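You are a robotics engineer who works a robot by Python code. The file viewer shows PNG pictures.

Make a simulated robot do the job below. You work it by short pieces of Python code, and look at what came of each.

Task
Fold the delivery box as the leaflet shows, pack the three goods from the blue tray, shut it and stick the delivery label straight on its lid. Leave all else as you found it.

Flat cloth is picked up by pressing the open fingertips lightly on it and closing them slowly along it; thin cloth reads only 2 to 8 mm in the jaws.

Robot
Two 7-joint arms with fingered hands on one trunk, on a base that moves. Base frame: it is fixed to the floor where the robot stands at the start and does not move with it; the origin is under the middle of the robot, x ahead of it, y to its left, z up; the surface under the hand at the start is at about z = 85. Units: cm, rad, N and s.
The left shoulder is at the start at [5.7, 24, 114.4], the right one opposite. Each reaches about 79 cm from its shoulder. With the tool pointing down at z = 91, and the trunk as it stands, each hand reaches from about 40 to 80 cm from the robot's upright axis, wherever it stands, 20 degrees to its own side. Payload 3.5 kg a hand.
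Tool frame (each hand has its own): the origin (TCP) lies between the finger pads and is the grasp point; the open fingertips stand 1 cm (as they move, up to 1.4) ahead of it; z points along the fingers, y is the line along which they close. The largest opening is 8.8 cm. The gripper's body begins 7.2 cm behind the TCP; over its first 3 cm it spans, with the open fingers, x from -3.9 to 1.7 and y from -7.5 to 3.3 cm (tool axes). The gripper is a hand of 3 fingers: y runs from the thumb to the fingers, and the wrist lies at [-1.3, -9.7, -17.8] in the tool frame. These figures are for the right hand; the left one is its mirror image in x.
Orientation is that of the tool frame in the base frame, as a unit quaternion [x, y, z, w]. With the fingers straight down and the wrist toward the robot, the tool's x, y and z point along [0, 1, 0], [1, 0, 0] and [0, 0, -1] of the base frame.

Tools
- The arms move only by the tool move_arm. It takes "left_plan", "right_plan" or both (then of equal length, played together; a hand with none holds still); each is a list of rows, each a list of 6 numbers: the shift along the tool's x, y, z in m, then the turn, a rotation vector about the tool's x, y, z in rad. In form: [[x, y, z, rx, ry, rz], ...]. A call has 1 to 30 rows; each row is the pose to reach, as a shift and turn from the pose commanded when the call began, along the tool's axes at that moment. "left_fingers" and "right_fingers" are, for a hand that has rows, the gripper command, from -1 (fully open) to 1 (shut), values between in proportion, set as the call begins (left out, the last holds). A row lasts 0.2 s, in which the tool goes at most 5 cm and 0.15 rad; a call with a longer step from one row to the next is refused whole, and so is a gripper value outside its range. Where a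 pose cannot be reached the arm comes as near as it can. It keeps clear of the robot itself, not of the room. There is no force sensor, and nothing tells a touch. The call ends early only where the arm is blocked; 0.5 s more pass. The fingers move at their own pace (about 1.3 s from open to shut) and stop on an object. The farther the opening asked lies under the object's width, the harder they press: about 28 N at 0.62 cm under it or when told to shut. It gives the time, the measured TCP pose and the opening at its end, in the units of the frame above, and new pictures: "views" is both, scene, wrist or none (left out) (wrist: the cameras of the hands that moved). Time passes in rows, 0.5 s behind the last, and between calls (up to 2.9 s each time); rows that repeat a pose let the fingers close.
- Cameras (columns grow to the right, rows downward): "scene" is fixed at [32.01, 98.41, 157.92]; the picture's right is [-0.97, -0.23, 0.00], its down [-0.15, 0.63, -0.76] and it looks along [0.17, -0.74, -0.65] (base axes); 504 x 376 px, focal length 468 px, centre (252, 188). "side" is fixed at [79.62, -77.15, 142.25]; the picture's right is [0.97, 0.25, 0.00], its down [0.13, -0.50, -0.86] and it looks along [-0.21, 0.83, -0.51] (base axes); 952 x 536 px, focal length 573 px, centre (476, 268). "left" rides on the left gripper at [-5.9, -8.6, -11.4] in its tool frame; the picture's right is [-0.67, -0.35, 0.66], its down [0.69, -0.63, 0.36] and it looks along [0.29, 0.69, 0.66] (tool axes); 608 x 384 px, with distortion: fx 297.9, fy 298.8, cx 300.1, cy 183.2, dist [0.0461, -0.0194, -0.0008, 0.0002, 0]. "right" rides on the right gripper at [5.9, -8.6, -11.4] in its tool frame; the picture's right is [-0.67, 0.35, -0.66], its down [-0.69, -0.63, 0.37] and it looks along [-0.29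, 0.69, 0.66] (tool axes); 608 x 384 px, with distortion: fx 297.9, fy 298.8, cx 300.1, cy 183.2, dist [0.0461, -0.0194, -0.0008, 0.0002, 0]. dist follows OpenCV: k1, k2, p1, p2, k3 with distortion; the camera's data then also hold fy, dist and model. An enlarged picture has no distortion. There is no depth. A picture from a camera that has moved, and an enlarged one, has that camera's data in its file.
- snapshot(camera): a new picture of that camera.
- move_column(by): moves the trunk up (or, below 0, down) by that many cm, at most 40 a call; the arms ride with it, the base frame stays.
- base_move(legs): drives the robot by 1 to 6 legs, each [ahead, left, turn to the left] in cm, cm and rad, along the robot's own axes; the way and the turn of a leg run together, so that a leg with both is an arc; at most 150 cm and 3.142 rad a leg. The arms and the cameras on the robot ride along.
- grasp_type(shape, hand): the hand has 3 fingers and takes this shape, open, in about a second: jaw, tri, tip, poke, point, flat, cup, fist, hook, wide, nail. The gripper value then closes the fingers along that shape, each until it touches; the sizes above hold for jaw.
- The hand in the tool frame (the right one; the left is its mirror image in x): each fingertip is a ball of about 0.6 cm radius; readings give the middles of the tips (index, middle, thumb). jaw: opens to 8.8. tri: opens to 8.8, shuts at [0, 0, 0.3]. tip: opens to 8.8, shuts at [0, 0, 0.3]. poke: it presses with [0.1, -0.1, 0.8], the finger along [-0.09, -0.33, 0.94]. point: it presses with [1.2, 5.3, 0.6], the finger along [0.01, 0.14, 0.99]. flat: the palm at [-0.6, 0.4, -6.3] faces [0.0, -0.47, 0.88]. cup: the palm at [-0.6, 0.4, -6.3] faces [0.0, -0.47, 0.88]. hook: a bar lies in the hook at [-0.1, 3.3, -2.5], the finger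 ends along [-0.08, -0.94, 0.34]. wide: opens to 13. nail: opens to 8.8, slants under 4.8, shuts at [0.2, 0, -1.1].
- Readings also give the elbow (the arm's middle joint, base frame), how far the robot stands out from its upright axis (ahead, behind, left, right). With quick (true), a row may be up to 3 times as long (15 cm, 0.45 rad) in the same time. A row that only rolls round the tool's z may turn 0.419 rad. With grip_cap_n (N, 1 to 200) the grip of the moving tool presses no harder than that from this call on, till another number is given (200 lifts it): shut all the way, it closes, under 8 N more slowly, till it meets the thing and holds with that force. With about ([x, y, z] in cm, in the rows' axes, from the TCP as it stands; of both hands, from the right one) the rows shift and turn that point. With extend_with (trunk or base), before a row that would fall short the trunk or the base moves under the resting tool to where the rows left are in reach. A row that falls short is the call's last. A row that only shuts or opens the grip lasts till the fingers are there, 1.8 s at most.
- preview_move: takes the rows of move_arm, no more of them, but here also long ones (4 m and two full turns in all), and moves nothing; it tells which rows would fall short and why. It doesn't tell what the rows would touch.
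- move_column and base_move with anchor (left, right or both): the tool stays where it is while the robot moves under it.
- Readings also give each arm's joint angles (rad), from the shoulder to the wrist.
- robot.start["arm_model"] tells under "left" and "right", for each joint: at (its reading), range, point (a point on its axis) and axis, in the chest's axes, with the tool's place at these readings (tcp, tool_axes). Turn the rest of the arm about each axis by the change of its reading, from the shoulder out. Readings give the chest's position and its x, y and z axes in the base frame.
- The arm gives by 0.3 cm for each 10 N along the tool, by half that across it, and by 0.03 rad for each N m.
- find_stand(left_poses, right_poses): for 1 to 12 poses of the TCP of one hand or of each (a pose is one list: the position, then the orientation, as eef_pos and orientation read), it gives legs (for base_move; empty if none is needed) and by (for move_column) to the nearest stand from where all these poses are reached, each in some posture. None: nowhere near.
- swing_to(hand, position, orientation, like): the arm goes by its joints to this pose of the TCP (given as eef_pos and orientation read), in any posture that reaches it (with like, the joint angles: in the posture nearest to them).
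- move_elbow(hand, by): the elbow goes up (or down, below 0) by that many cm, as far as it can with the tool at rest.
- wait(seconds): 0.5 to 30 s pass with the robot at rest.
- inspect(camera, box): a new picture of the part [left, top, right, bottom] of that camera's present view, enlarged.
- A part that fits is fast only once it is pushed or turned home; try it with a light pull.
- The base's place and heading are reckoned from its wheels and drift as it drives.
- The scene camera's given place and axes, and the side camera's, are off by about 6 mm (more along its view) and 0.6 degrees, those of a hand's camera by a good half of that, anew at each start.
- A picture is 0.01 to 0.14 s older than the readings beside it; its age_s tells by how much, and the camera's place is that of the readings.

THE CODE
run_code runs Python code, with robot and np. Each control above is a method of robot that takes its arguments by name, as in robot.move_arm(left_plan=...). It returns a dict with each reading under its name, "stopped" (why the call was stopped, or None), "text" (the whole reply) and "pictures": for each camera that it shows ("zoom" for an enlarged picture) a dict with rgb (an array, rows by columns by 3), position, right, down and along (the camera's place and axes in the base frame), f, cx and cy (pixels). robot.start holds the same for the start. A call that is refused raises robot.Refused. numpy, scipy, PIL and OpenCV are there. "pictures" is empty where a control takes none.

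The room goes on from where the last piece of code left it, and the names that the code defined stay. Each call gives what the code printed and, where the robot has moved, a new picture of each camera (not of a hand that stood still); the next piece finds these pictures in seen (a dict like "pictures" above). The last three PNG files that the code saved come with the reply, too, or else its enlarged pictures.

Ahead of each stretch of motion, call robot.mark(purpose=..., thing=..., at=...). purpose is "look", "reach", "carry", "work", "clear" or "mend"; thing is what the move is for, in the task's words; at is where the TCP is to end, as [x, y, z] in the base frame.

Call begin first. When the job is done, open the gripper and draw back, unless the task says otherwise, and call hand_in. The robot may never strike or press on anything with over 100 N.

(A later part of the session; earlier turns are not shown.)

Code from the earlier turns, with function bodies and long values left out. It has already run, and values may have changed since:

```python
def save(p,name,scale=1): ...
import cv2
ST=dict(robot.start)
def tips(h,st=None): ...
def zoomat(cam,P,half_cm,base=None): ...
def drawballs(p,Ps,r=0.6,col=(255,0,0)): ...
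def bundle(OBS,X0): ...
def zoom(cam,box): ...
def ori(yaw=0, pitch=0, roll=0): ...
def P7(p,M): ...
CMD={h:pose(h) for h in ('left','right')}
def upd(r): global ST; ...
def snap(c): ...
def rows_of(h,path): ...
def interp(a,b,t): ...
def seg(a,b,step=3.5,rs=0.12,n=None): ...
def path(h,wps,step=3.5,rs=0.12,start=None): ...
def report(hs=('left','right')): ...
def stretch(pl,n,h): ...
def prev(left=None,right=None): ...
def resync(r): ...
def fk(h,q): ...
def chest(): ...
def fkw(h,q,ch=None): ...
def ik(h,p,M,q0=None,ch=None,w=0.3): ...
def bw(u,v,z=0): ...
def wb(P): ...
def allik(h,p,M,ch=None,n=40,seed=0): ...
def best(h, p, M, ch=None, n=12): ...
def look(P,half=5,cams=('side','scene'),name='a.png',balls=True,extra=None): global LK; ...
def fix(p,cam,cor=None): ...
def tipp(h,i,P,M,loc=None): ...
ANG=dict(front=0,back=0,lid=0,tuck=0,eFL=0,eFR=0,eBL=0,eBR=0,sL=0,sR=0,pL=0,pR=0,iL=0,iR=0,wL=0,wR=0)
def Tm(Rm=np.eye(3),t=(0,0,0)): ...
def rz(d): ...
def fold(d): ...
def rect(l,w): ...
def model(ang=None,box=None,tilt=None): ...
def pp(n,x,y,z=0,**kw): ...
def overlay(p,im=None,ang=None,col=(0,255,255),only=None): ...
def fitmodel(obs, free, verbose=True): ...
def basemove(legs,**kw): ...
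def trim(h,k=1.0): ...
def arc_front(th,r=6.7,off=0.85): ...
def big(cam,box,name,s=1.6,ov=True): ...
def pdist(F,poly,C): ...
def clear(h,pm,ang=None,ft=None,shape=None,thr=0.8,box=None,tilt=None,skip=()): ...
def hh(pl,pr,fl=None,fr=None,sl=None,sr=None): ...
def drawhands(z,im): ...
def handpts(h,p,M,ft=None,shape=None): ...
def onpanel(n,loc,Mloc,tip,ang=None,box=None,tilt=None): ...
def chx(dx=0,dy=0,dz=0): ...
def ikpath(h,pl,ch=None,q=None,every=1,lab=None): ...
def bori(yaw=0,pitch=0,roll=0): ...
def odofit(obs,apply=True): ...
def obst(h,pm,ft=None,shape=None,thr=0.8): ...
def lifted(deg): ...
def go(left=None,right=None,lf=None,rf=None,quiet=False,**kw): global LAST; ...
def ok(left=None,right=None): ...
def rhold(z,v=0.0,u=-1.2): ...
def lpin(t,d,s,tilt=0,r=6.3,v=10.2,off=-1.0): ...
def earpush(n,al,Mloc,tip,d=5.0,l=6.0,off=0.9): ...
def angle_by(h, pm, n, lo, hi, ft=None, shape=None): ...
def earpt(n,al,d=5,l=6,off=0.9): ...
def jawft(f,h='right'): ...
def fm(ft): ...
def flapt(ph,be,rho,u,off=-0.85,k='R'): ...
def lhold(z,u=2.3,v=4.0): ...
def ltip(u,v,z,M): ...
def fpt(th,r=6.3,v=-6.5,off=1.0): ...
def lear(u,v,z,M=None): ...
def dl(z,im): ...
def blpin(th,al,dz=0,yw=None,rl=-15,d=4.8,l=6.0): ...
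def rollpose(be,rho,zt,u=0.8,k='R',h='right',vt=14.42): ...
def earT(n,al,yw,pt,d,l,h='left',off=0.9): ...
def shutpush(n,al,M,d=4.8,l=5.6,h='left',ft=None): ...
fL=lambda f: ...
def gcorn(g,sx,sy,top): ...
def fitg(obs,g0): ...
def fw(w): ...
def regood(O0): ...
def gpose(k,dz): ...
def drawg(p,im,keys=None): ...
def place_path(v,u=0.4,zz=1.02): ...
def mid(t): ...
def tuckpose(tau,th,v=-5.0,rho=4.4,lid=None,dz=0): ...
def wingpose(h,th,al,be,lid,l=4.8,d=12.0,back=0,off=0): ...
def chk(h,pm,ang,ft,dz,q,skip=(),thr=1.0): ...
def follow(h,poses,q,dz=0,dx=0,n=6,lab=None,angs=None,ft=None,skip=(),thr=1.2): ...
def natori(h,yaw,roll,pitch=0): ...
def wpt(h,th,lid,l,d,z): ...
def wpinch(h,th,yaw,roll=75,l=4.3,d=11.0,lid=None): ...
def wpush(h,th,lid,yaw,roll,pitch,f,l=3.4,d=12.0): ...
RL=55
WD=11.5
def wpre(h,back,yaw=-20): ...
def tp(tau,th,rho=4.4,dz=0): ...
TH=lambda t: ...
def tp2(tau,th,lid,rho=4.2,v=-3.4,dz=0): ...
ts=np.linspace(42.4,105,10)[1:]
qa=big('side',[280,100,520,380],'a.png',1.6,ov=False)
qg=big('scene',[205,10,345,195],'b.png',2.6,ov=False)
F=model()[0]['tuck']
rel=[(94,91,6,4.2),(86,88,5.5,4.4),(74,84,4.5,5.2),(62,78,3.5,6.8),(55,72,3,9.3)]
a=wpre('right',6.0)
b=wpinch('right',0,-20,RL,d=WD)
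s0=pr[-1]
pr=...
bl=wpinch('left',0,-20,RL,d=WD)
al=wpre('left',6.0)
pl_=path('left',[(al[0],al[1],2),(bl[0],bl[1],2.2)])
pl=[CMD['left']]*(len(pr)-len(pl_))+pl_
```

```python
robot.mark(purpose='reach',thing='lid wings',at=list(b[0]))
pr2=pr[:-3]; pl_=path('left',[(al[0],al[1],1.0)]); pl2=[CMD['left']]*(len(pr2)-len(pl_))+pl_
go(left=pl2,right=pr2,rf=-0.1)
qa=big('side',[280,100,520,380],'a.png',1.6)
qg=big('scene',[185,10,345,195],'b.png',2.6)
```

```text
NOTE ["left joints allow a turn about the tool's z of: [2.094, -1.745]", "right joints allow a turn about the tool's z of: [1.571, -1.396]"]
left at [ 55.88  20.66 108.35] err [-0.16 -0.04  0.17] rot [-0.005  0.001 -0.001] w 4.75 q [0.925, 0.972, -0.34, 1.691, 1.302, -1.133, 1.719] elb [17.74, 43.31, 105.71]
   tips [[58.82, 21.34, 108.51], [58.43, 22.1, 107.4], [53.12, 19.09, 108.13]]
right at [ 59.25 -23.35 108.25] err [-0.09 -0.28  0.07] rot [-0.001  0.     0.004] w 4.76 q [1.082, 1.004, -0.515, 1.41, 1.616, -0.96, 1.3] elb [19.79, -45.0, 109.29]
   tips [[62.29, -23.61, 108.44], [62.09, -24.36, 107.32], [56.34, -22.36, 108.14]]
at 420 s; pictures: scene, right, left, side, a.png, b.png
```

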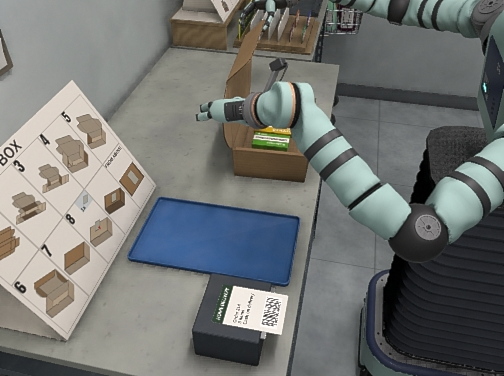

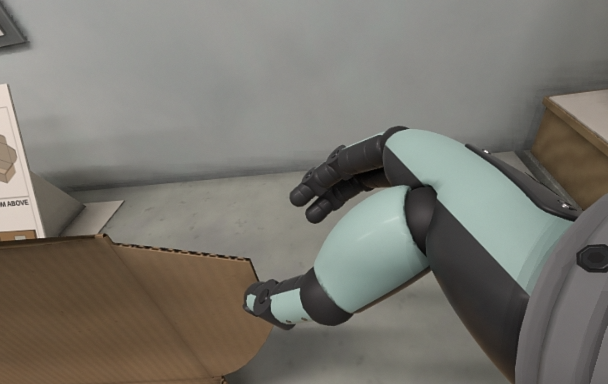

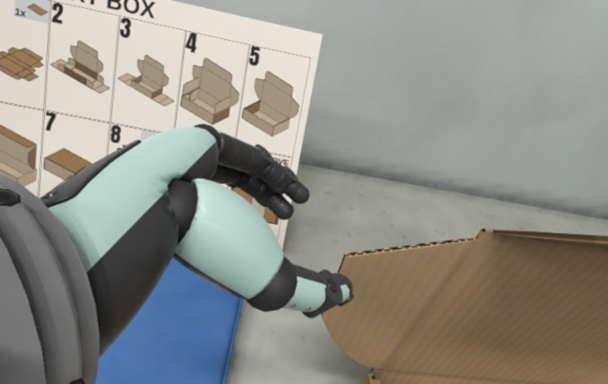

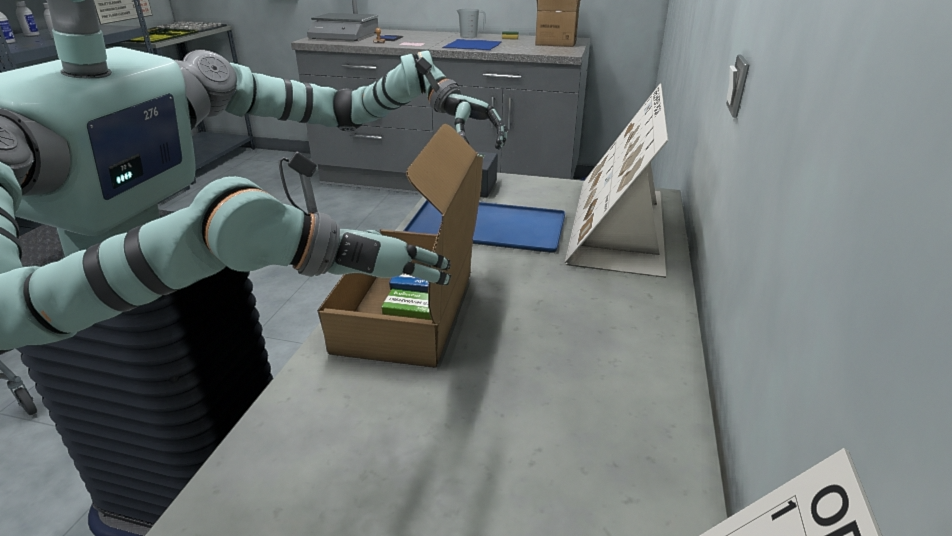

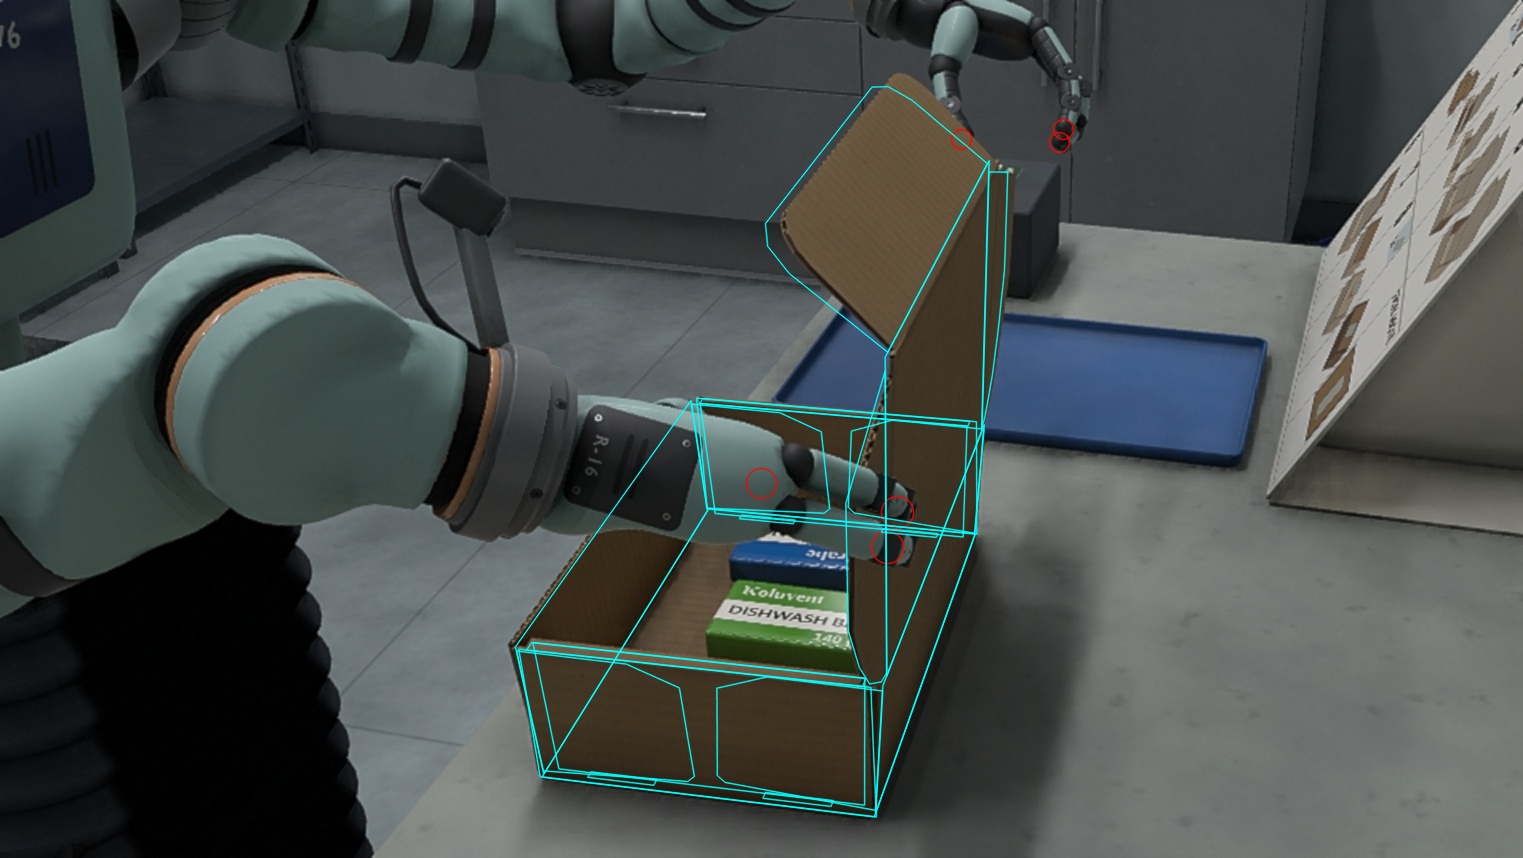

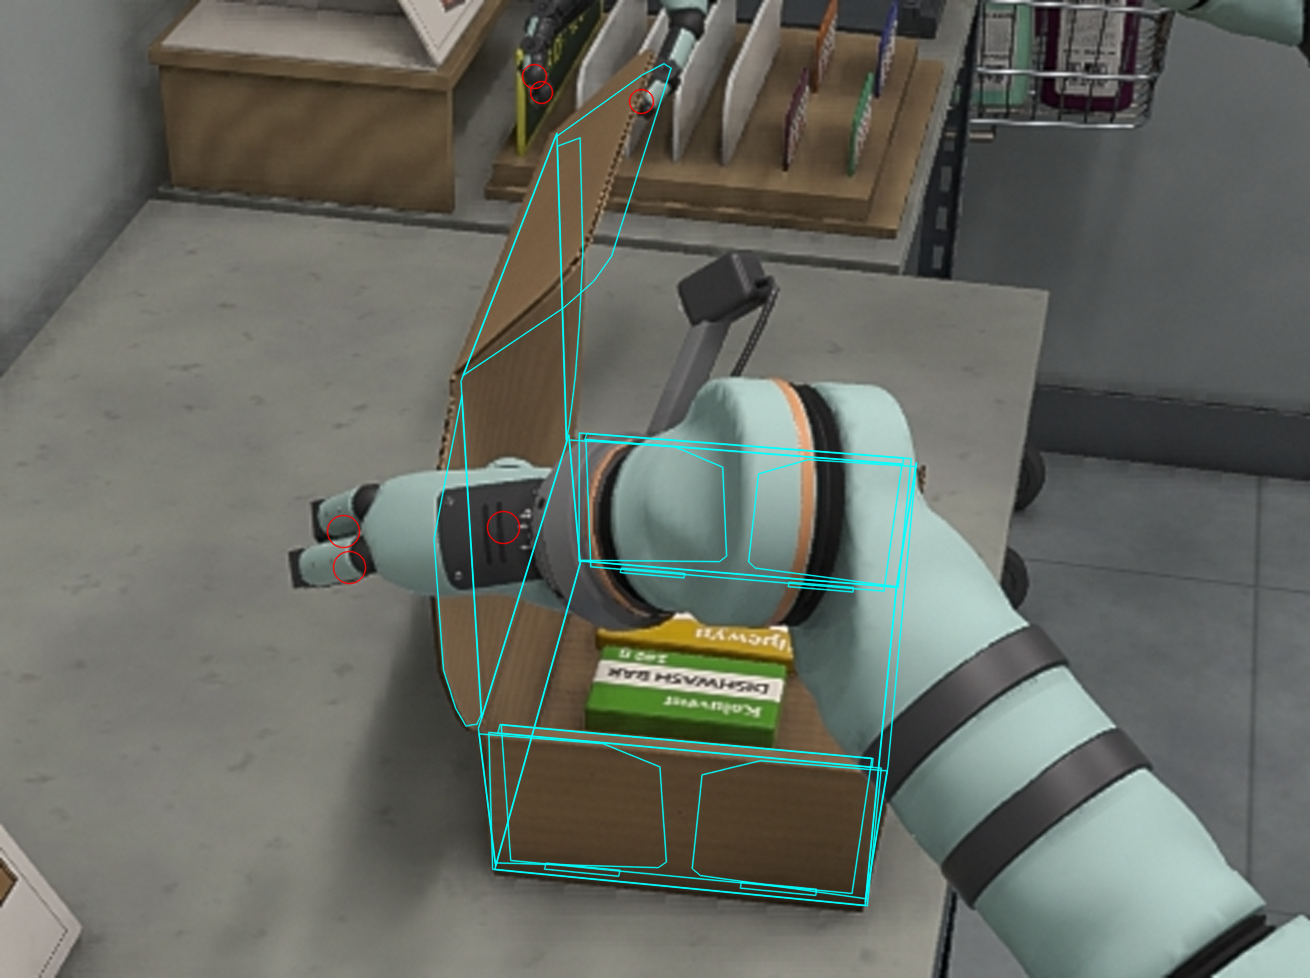

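```python
ANG['tuck']=45; ANG['lid']=2.4
Pn={h:wpinch(h,0,-20,RL,d=WD) for h in('left','right')}
go(left=path('left',[(*Pn['left'],2.0)]),right=path('right',[(*Pn['right'],2.0)]),quiet=True)
robot.mark(purpose='work',thing='lid wings',at=list(wpinch('right',72,-52,RL,d=WD)[0]))
go(left=[CMD['left']],right=[CMD['right']],lf=1,rf=1)
for h,n in(('left','wL'),('right','wR')):
    F=model()[0][n]; print(h,np.round((tips(h)-F[:3,3])@F[:3,:3],2).tolist())
ths=np.linspace(0,74,11)[1:]
YW=lambda t:np.interp(t,[0,25,50,74],[-20,-44,-54,-58])
PF={h:[(lambda pm:(pm[0]-[0,0,0.15],pm[1]))(wpinch(h,t,YW(t),RL,d=WD)) for t in ths] for h in('left','right')}
print(hh(PF['left'][-1],PF['right'][-1],jawft(1,'left'),jawft(1)),clear('right',PF['right'][-1],{'wR':74},jawft(1),thr=2,skip=('wR',)))
print(ok(left=PF['left'],right=PF['right']))
```

```text
NOTE ["left joints allow a turn about the tool's z of: [0.524, -1.222]", "right joints allow a turn about the tool's z of: [1.745, -1.571]"]
NOTE ["left joints allow a turn about the tool's z of: [0.524, -1.222]", "right joints allow a turn about the tool's z of: [1.745, -1.571]"]
left at [ 56.36  15.9  104.81] err [-0.17  0.09  0.07] rot [-0.005  0.002 -0.005] w 0.0 q [0.92, 0.848, -0.41, 1.703, 1.124, -1.121, 1.808] elb [18.98, 40.8, 102.95]
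   tips [[56.63, 15.42, 105.05], [56.5, 16.29, 103.89], [55.71, 15.48, 104.71]]
right at [ 59.18 -18.41 104.8 ] err [ 0.09 -0.25  0.06] rot [-0.001  0.     0.004] w 0.13 q [1.061, 0.916, -0.572, 1.464, 1.421, -0.897, 1.429] elb [20.67, -43.34, 106.92]
   tips [[59.54, -17.96, 105.19], [59.53, -18.71, 103.89], [58.49, -17.92, 104.69]]
left [[4.14, -11.99, -0.13], [5.01, -10.82, -0.12], [4.27, -11.61, 0.77]]
right [[4.37, 12.14, -0.49], [5.12, 10.84, -0.47], [4.24, 11.61, 0.54]]
cam/cam 14.9 
every row is in reach
left fingertips at the last pose, as now bent (base frame): [[52.8, 12.2, 105.1], [52.1, 12.8, 103.8], [52.0, 11.7, 104.6]]
right fingertips at the last pose, as now bent (base frame): [[55.1, -15.4, 105.1], [54.7, -15.9, 103.8], [54.3, -14.8, 104.7]]
True
at 424 s; pictures: scene, right, left, side
```

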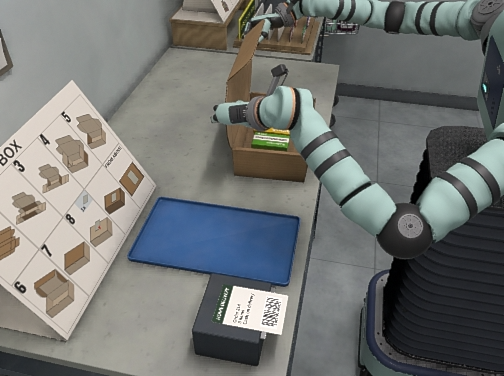

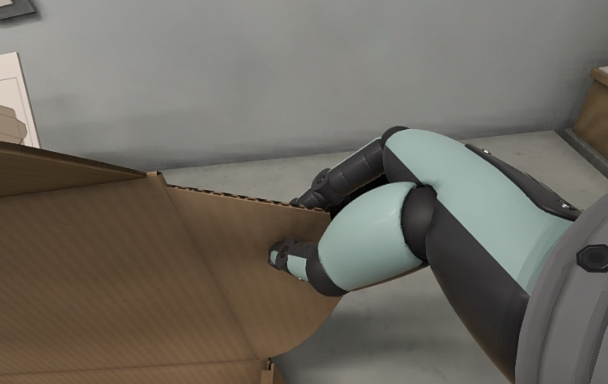

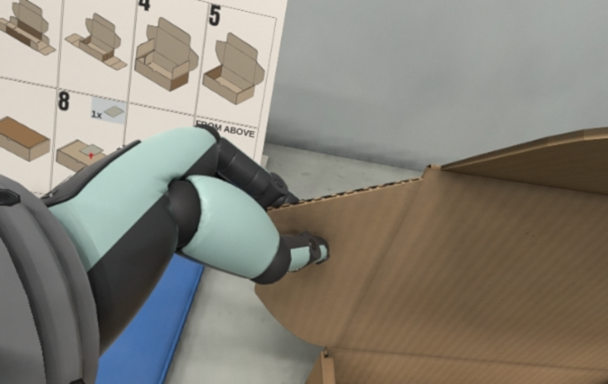

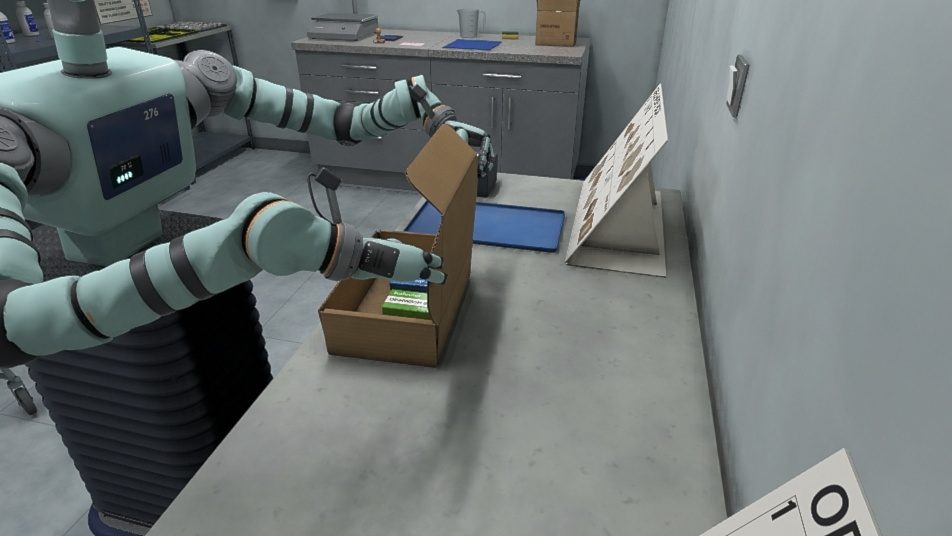

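```python
go(left=PF['left'],right=PF['right'])
ANG['wL']=ANG['wR']=72
qa=big('side',[280,100,520,380],'a.png',1.6)
L=snap('left'); Rr=snap('right')
save(cv2.resize(overlay(L,drawballs(L,tips('left'))),None,fx=2,fy=2,interpolation=cv2.INTER_CUBIC),'b.png')
save(cv2.resize(overlay(Rr,drawballs(Rr,tips('right'))),None,fx=2,fy=2,interpolation=cv2.INTER_CUBIC),'c.png')
```

```text
NOTE ["left joints allow a turn about the tool's z of: [6.283, -0.873]", "right joints allow a turn about the tool's z of: [1.047, -6.283]"]
left at [ 52.42  12.56 104.91] err [-0.01  0.16  0.17] rot [-0.    -0.003  0.006] w 0.0 q [0.892, 0.368, -0.384, 1.95, 0.562, -2.114, 2.674] elb [20.62, 28.79, 95.85]
   tips [[52.92, 12.44, 105.12], [51.93, 12.86, 103.92], [52.15, 11.73, 104.86]]
right at [ 54.67 -15.71 104.96] err [ 0.15 -0.31  0.22] rot [-0.003 -0.008 -0.002] w 0.0 q [0.997, 0.696, -0.567, 1.902, 0.757, -1.799, 2.705] elb [21.29, -38.68, 101.93]
   tips [[55.1, -15.69, 105.14], [54.38, -16.11, 104.02], [54.4, -14.99, 105.03]]
at 427 s; pictures: scene, right, left, side, a.png, b.png, c.png
```

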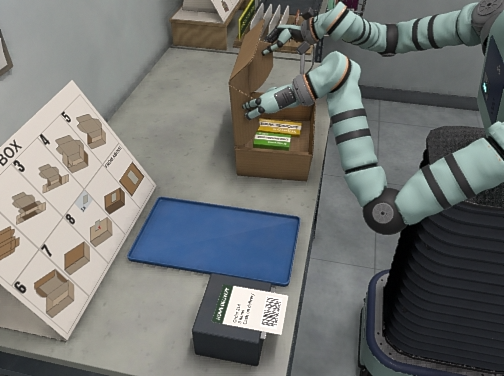

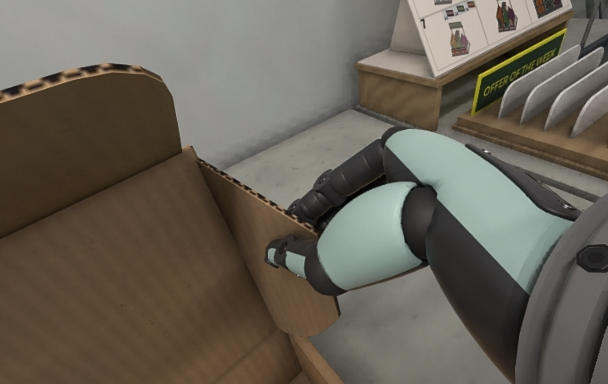

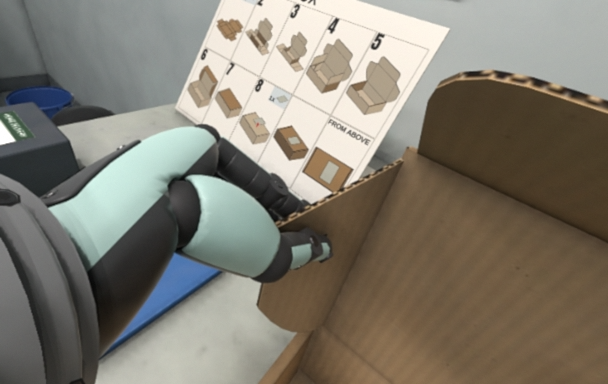

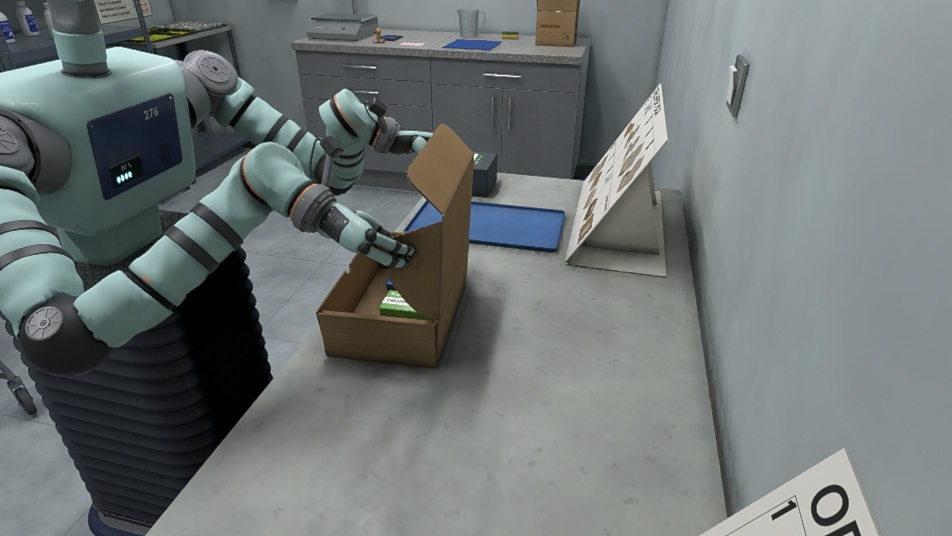

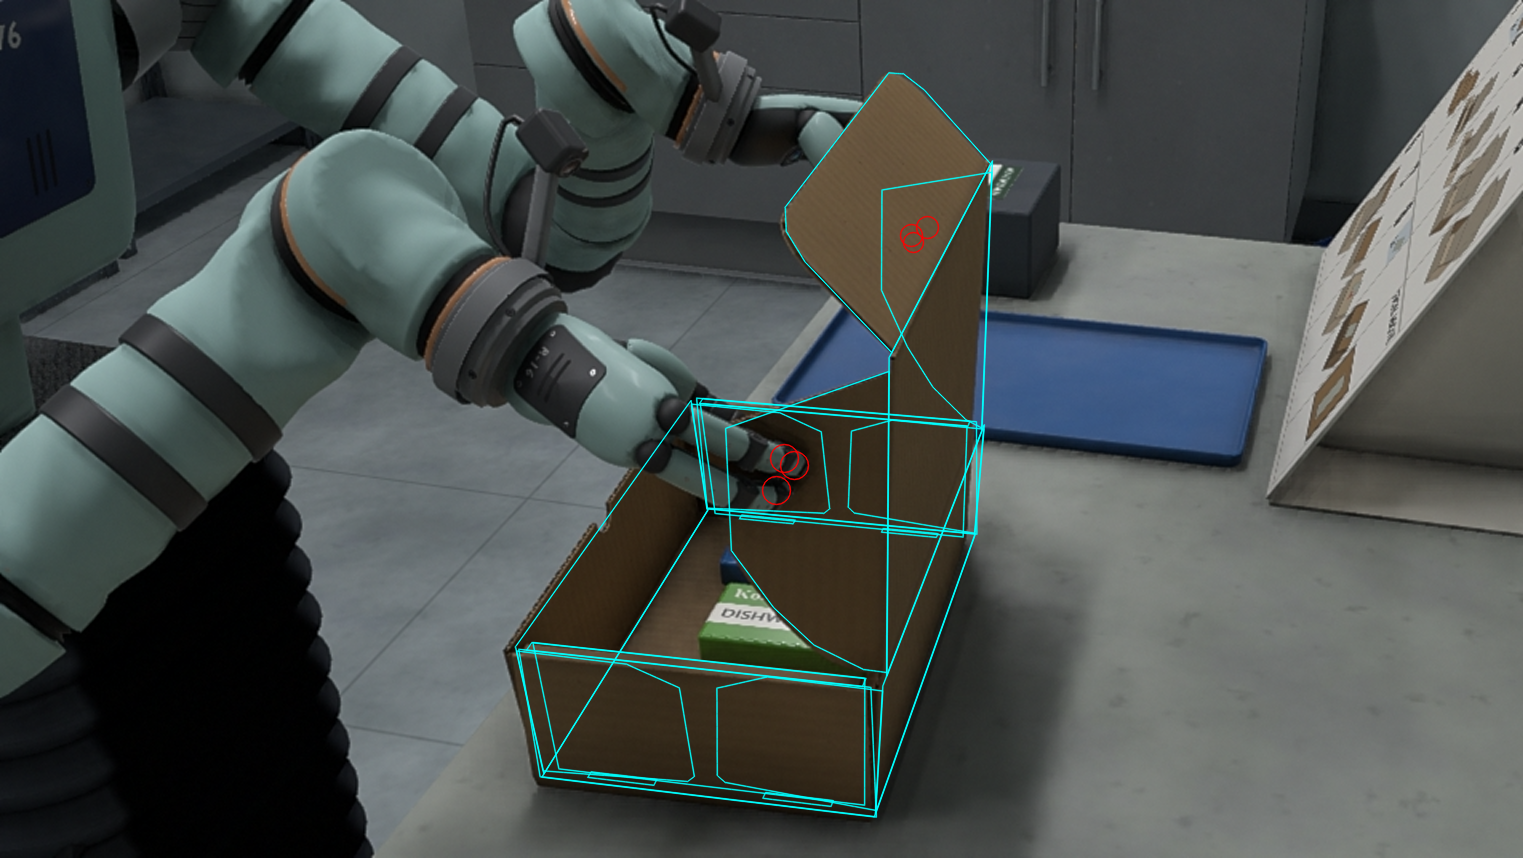

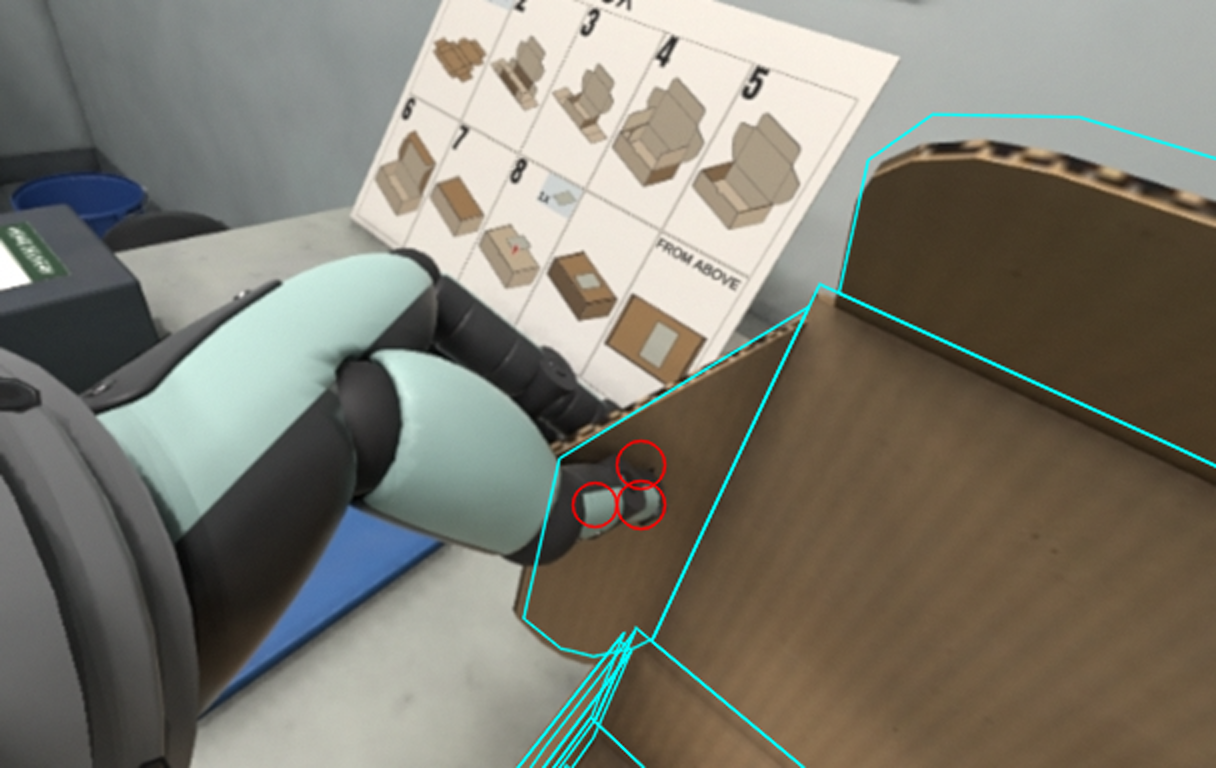

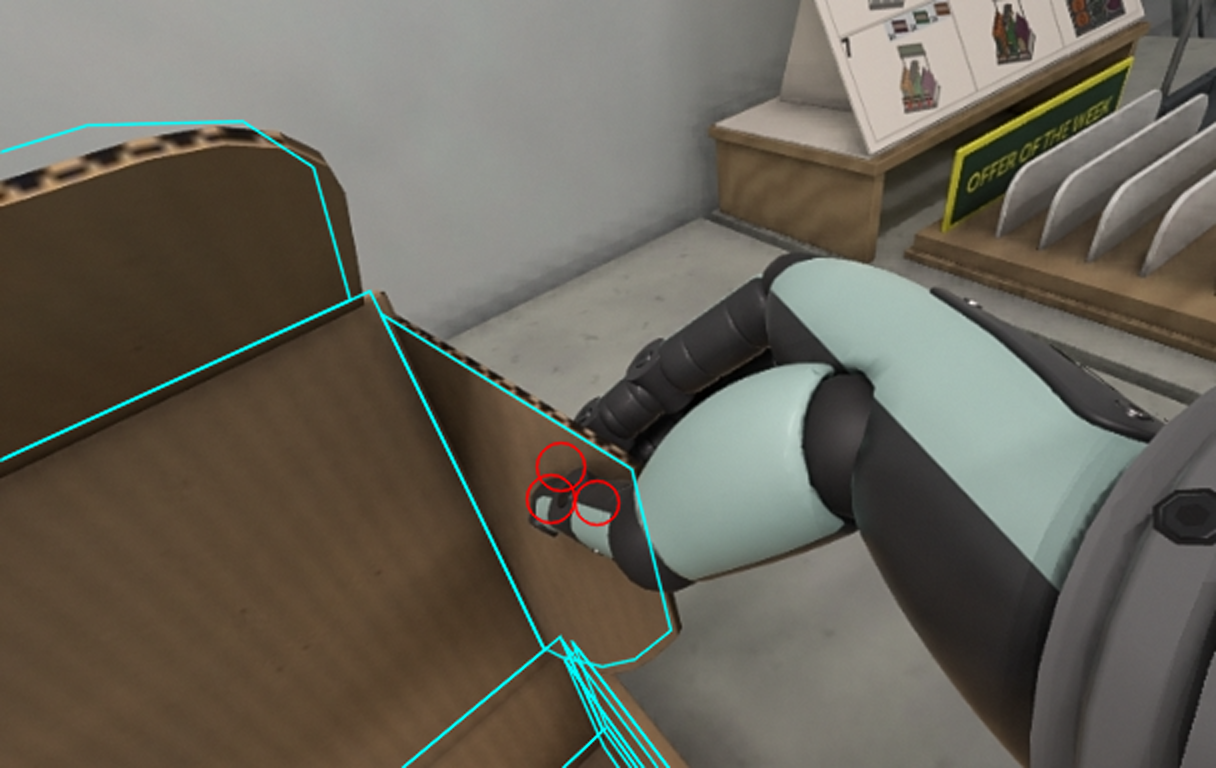

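```python
qg=big('scene',[205,10,345,195],'a.png',2.6,ov=False)
ql=big('left',[230,120,450,384],'b.png',2.2,ov=False)
qr=big('right',[150,120,370,384],'c.png',2.2,ov=False)
```

```text
at 427 s; pictures: a.png, b.png, c.png
```

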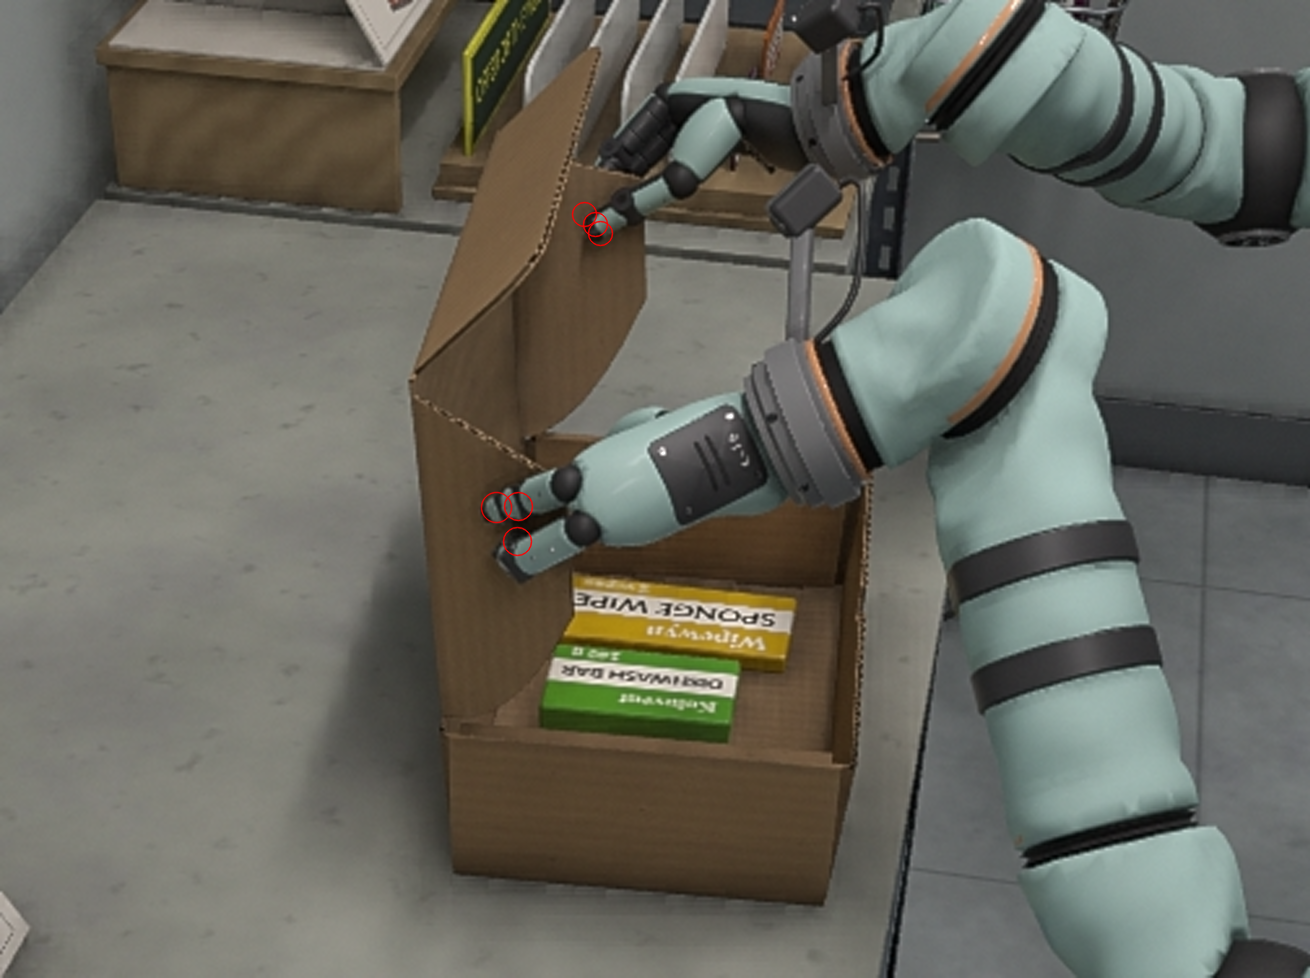

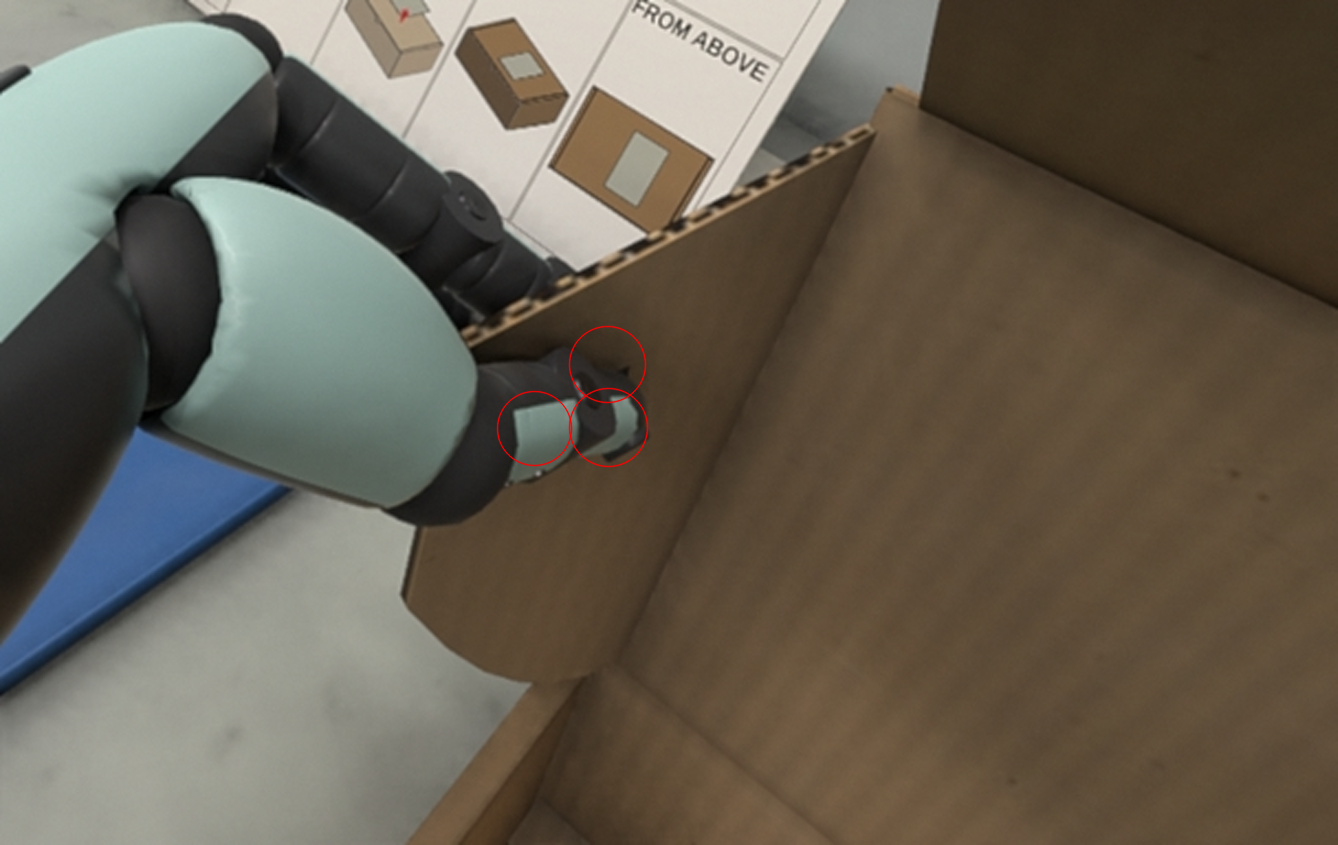

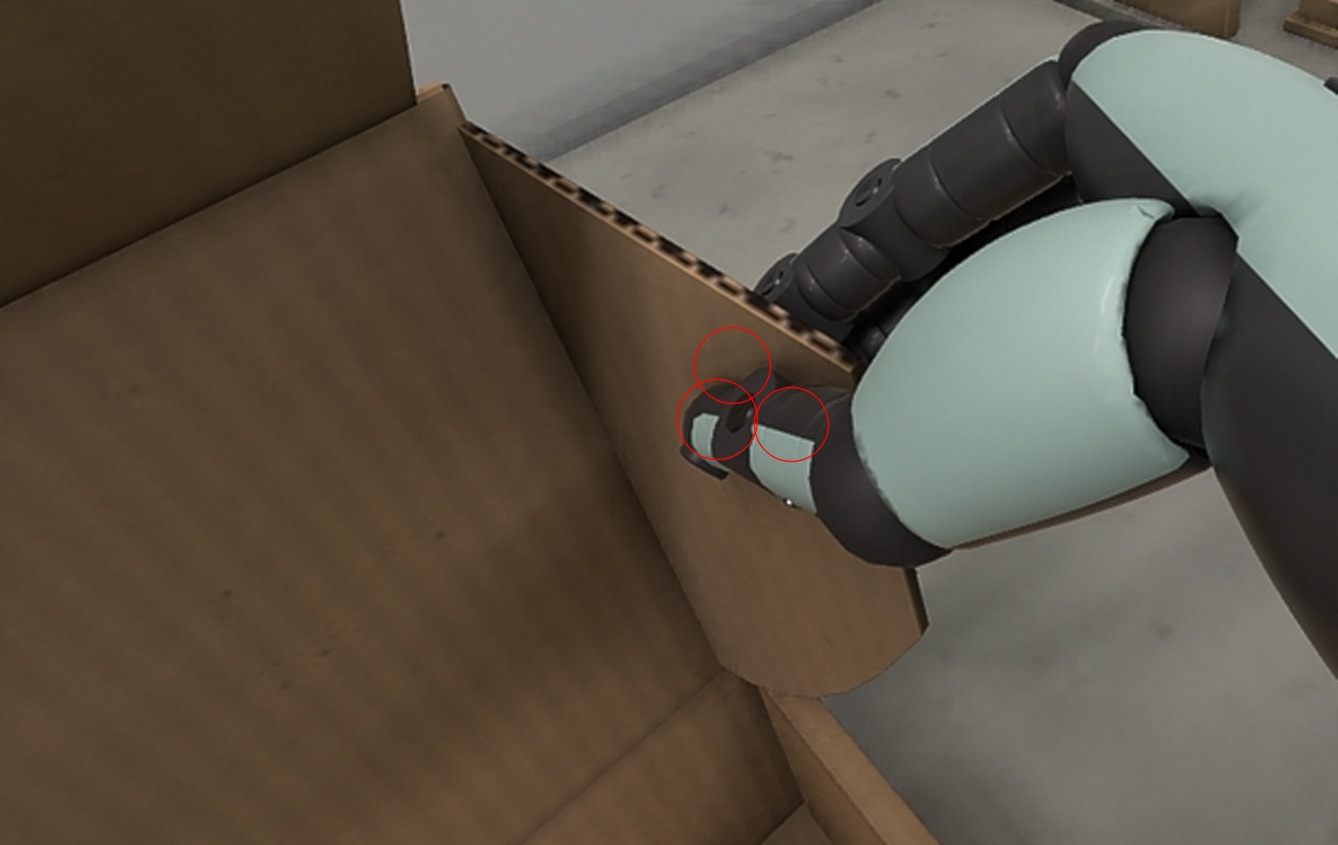

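```python
obsH=[(ql,(893,93),'lid',(16.75,12.5)),(ql,(872,133),'wL',(0,-16.1)),(ql,(407,598),'wL',(7,-7.4)),(ql,(607,662),'lid',(0.1,12.5)),
(qr,(441,91),'lid',(16.75,-12.5)),(qr,(463,129),'wR',(0,16.1)),(qr,(922,630),'wR',(7,7.4)),(qr,(724,668),'lid',(0.1,-12.5)),(qr,(852,372),'wR',(7,13.6))]
obsF=[(qa,(538,783),'base',(-8.75,-13.8,-0.25)),(qa,(876,820),'base',(8.75,-13.8,-0.25)),(qg,(454,872),'base',(8.75,13.8,-0.25)),(qg,(823,905),'base',(-8.75,13.8,-0.25)),(qa,(506,652),'front',(7.85,13.3,-0.13)),(qg,(413,380),'lid',(16.75,12.3,-0.13)),(qa,(893,354),'lid',(16.75,-12.3,-0.13)),(qg,(646,300),'wR',(7,7.4))]
fitmodel(obsF,['xy','yaw','lid'])
fitmodel(obsH,['xy','yaw','lid','wL','wR'])
fitmodel(obsH+obsF,['xy','yaw','lid','wL','wR'])
for h,n in(('left','wL'),('right','wR')):
    F=model()[0][n]; print(h,np.round((tips(h)-F[:3,3])@F[:3,:3],2).tolist(),ST[h+'_fingertips'])
```

```text
BOX [array([47.825, -2.083, 85.2  ]), np.float64(0.09262630796547984)] tilt [0 0] {'lid': 2.4} res [-0.12  0.23 -0.08  0.21 -0.17  0.27  0.12  0.24  0.16 -0.09  0.04 -0.01 -0.06  0.07 -0.07 -0.15]
BOX [array([47.569, -2.12 , 85.2  ]), np.float64(0.08067629406868258)] tilt [0 0] {'lid': 1.2, 'wL': 67.7, 'wR': 72.9} res [ 0.05 -0.16  0.1  -0.22 -0.25  0.12  0.23  0.07 -0.07 -0.11 -0.14 -0.13  0.07  0.12 -0.09  0.01  0.11 -0.01]
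BOX [array([47.784, -2.16 , 85.2  ]), np.float64(0.08836490711417694)] tilt [0 0] {'lid': 2.2, 'wL': 67.0, 'wR': 73.3} res [-0.02 -0.13  0.04 -0.18 -0.29  0.14  0.28 -0.02 -0.11 -0.12 -0.18 -0.15 -0.05  0.05 -0.27 -0.21  0.06  0.02 -0.23  0.24 -0.2   0.27 -0.17  0.2   0.11  0.21
  0.05 -0.08 -0.01 -0.07 -0.11  0.12  0.05 -0.13]
left [[3.7, -11.92, -0.16], [4.72, -10.68, -0.27], [4.2, -11.62, 0.75]] [[-0.46, 0.13, 0.29], [1.14, 0.04, 0.1], [-0.04, -0.86, 0.15]]
right [[3.97, 11.92, -0.5], [4.75, 10.78, -0.63], [4.35, 11.79, 0.41]] [[0.35, 0.24, 0.2], [-1.04, 0.14, 0.15], [0.18, -0.74, 0.13]]
at 427 s; pictures: none, as the robot has not moved
```

```python
def wpush(h,th,lid,yaw,roll,pitch,f,l=3.6,d=12.2,rad=0.55,dz=0):
    M=natori(h,yaw,roll,pitch); ft=jawft(f,h); n=('wR' if h=='right' else 'wL')
    P=wpt(h,th,lid,l,d,-0.27-rad); N=model({n:th,'lid':lid})[0][n][:3,2]
    T=ft[:2]@M.T; P=P-N*((T-T[0])@N).max()
    return (P-T[0]+[0,0,dz],M)
FO=-0.2
ROW=[ # th, yaw, roll, f, l
(71,-57,55,0.85,3.9),(71,-55,55,0.55,3.9),(71,-51,56,0.25,3.9),(72,-45,57,0.0,3.85),(74,-38,58,-0.12,3.8),(78,-31,59,-0.18,3.75),(82,-24,60,FO,3.7),(87,-17,61,FO,3.65),(92,-11,62,FO,3.6),(96,-6,63,FO,3.6),(99,-3,63,FO,3.6)]
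PS={h:[wpush(h,t,ANG['lid'],y,r,0,f,l=l,d=12.0) for t,y,r,f,l in ROW] for h in('left','right')}
for h,n in(('left','wL'),('right','wR')):
    print(h,np.round(wb(CMD[h][0]),2))
    for pm,row in zip(PS[h],ROW): print('  ',np.round(wb(pm[0]),2),clear(h,pm,{'wL':row[0],'wR':row[0]},jawft(row[3],h),thr=1.3))
LR=np.linspace(ANG['lid'],55,11)[1:]
def lidrow(h,L,th=99): 
    t=(L-2)/53; return wpush(h,th,L,-3+3*t,63,14*t,FO,l=3.6,d=12.0-0.5*t)
PL={h:[lidrow(h,L) for L in LR] for h in('left','right')}
for pm,L in zip(PL['right'],LR): print('  ',round(L),np.round(wb(pm[0]),2),clear('right',pm,{'wL':99,'wR':99,'lid':L},jawft(FO),thr=1.8))
print(ok(left=PS['left']+PL['left'],right=PS['right']+PL['right']))
```

```text
left [ 5.91 14.09 19.54]
   [ 5.39 14.05 19.76] f0-wL 0.6, tip0-wL -0.0, f1-wL 0.8, tip1-wL 0.2, th-wL 0.4, tip2-wL 0.4
   [ 5.01 13.55 19.76] f0-wL 0.6, tip0-wL -0.0, f1-wL 0.8, tip1-wL 0.2
   [ 4.55 13.12 19.75] f0-wL 0.6, tip0-wL -0.0, f1-wL 0.8, tip1-wL 0.2
   [ 4.05 12.84 19.74] f0-wL 0.6, tip0-wL -0.0, f1-wL 0.9, tip1-wL 0.3
   [ 3.66 12.83 19.73] f0-wL 0.6, tip0-wL -0.0, f1-wL 1.0, tip1-wL 0.4
   [ 3.31 12.84 19.72] f0-wL 0.7, tip0-wL -0.0, f1-wL 1.2, tip1-wL 0.5
   [ 3.1  12.93 19.72] f0-wL 0.7, tip0-wL -0.0, f1-wL 1.3, tip1-wL 0.5
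   [ 2.96 12.99 19.71] f0-wL 0.7, tip0-wL -0.0, tip1-wL 0.5
   [ 2.9  13.01 19.7 ] f0-wL 0.7, tip0-wL -0.0, tip1-wL 0.5
   [ 2.86 13.03 19.7 ] f0-wL 0.7, tip0-wL -0.0, f1-wL 1.3, tip1-wL 0.5
   [ 2.85 13.01 19.7 ] f0-wL 0.7, tip0-wL -0.0, f1-wL 1.2, tip1-wL 0.5
right [  5.54 -13.78  19.54]
   [  5.39 -14.05  19.76] f0-wR 0.6, tip0-wR -0.0, f1-wR 0.8, tip1-wR 0.2, th-wR 0.4, tip2-wR 0.4
   [  5.01 -13.55  19.76] f0-wR 0.6, tip0-wR -0.0, f1-wR 0.8, tip1-wR 0.2
   [  4.55 -13.12  19.75] f0-wR 0.6, tip0-wR -0.0, f1-wR 0.8, tip1-wR 0.2
   [  4.05 -12.84  19.74] f0-wR 0.6, tip0-wR -0.0, f1-wR 0.9, tip1-wR 0.3
   [  3.66 -12.83  19.73] f0-wR 0.6, tip0-wR -0.0, f1-wR 1.0, tip1-wR 0.4
   [  3.31 -12.84  19.72] f0-wR 0.7, tip0-wR -0.0, f1-wR 1.2, tip1-wR 0.5
   [  3.1  -12.93  19.72] f0-wR 0.7, tip0-wR -0.0, f1-wR 1.3, tip1-wR 0.5
   [  2.96 -12.99  19.71] f0-wR 0.7, tip0-wR -0.0, tip1-wR 0.5
   [  2.9  -13.01  19.7 ] f0-wR 0.7, tip0-wR -0.0, tip1-wR 0.5
   [  2.86 -13.03  19.7 ] f0-wR 0.7, tip0-wR -0.0, f1-wR 1.3, tip1-wR 0.5
   [  2.85 -13.01  19.7 ] f0-wR 0.7, tip0-wR -0.0, f1-wR 1.2, tip1-wR 0.5
   7 [  1.76 -13.03  19.22] f0-wR 0.6, tip0-wR -0.0, f1-wR 1.2, tip1-wR 0.5
   13 [  0.72 -13.04  18.65] f0-wR 0.6, tip0-wR -0.0, f1-wR 1.2, tip1-wR 0.5
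   18 [ -0.27 -13.06  17.98] f0-wR 0.6, tip0-wR -0.0, f1-wR 1.3, tip1-wR 0.6
   23 [ -1.19 -13.08  17.23] f0-wR 0.6, tip0-wR -0.0, f1-wR 1.3, tip1-wR 0.6
   29 [ -2.04 -13.09  16.39] f0-wR 0.6, tip0-wR -0.0, f1-wR 1.3, tip1-wR 0.6
   34 [ -2.81 -13.11  15.48] f0-wR 0.6, tip0-wR -0.0, f1-wR 1.3, tip1-wR 0.6
   39 [ -3.5  -13.13  14.5 ] f0-wR 0.6, tip0-wR -0.0, f1-wR 1.3, tip1-wR 0.6
   44 [ -4.09 -13.14  13.47] f0-wR 0.6, tip0-wR -0.0, f1-wR 1.3, tip1-wR 0.6
   50 [ -4.58 -13.16  12.39] f0-wR 0.6, tip0-wR -0.0, f1-wR 1.3, tip1-wR 0.6
   55 [ -4.98 -13.18  11.27] f0-wR 0.6, tip0-wR -0.0, f1-wR 1.3, tip1-wR 0.6, tip2-pR 1.7
every row is in reach
left fingertips at the last pose, as now bent (base frame): [[41.7, 10.1, 96.9], [41.8, 11.0, 95.6], [40.8, 10.3, 96.4]]
right fingertips at the last pose, as now bent (base frame): [[44.2, -15.4, 96.8], [44.4, -16.0, 95.7], [43.3, -15.6, 96.5]]
True
at 427 s; pictures: scene, side
```

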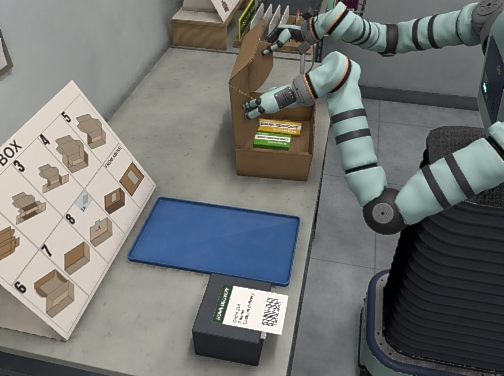

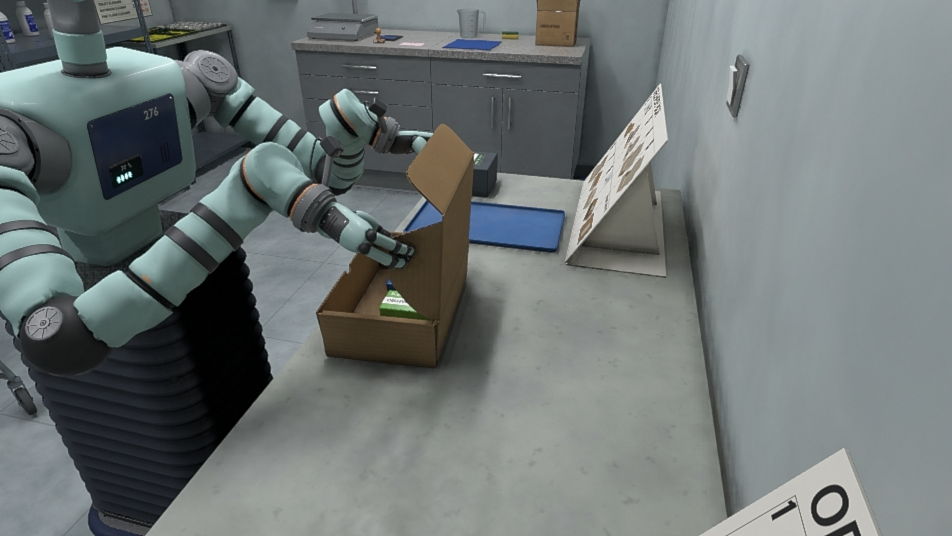

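```python
ROW=[(71,-57,55,0.85,3.85),(71,-55,55,0.55,3.85),(71,-51,56,0.25,3.8),(72,-45,57,0.0,3.75),(74,-38,58,-0.12,3.68),(78,-31,59,-0.18,3.58),(82,-24,60,FO,3.5),(87,-17,61,FO,3.42),(92,-11,62,FO,3.35),(96,-6,63,FO,3.3),(100,-3,63,FO,3.25)]
PS={h:[wpush(h,t,ANG['lid'],y,r,0,f,l=l,d=12.0,dz=-0.15) for t,y,r,f,l in ROW] for h in('left','right')}
robot.mark(purpose='work',thing='lid wings',at=list(PS['right'][-1][0]))
go(left=PS['left'],right=PS['right'],lf=FO,rf=FO)
ANG['wL']=ANG['wR']=96
qa=big('side',[280,100,520,380],'a.png',1.6)
ql=big('left',[230,100,560,384],'b.png',2.0,ov=False)
qr=big('right',[50,100,380,384],'c.png',2.0,ov=False)
```

```text
NOTE ["left joints allow a turn about the tool's z of: [2.269, -1.92]", "right joints allow a turn about the tool's z of: [1.92, -1.571]"]
left at [ 49.63  11.34 104.9 ] err [-0.18  0.26  0.17] rot [-0.005 -0.002  0.003] w 5.25 q [0.749, 0.777, -0.271, 1.855, 1.347, -1.04, 1.522] elb [15.85, 40.66, 98.79]
   tips [[52.71, 11.23, 105.17], [52.85, 11.93, 103.91], [46.37, 10.64, 104.78]]
right at [ 52.33 -15.24 104.75] err [ 0.22 -0.41  0.02] rot [ 0.006  0.005 -0.011] w 5.17 q [0.956, 0.993, -0.572, 1.588, 1.883, -0.78, 1.019] elb [17.99, -45.41, 105.92]
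   tips [[55.33, -14.61, 105.06], [55.66, -15.36, 103.85], [49.04, -15.12, 104.72]]
at 429 s; pictures: scene, right, left, side, a.png, b.png, c.png
```

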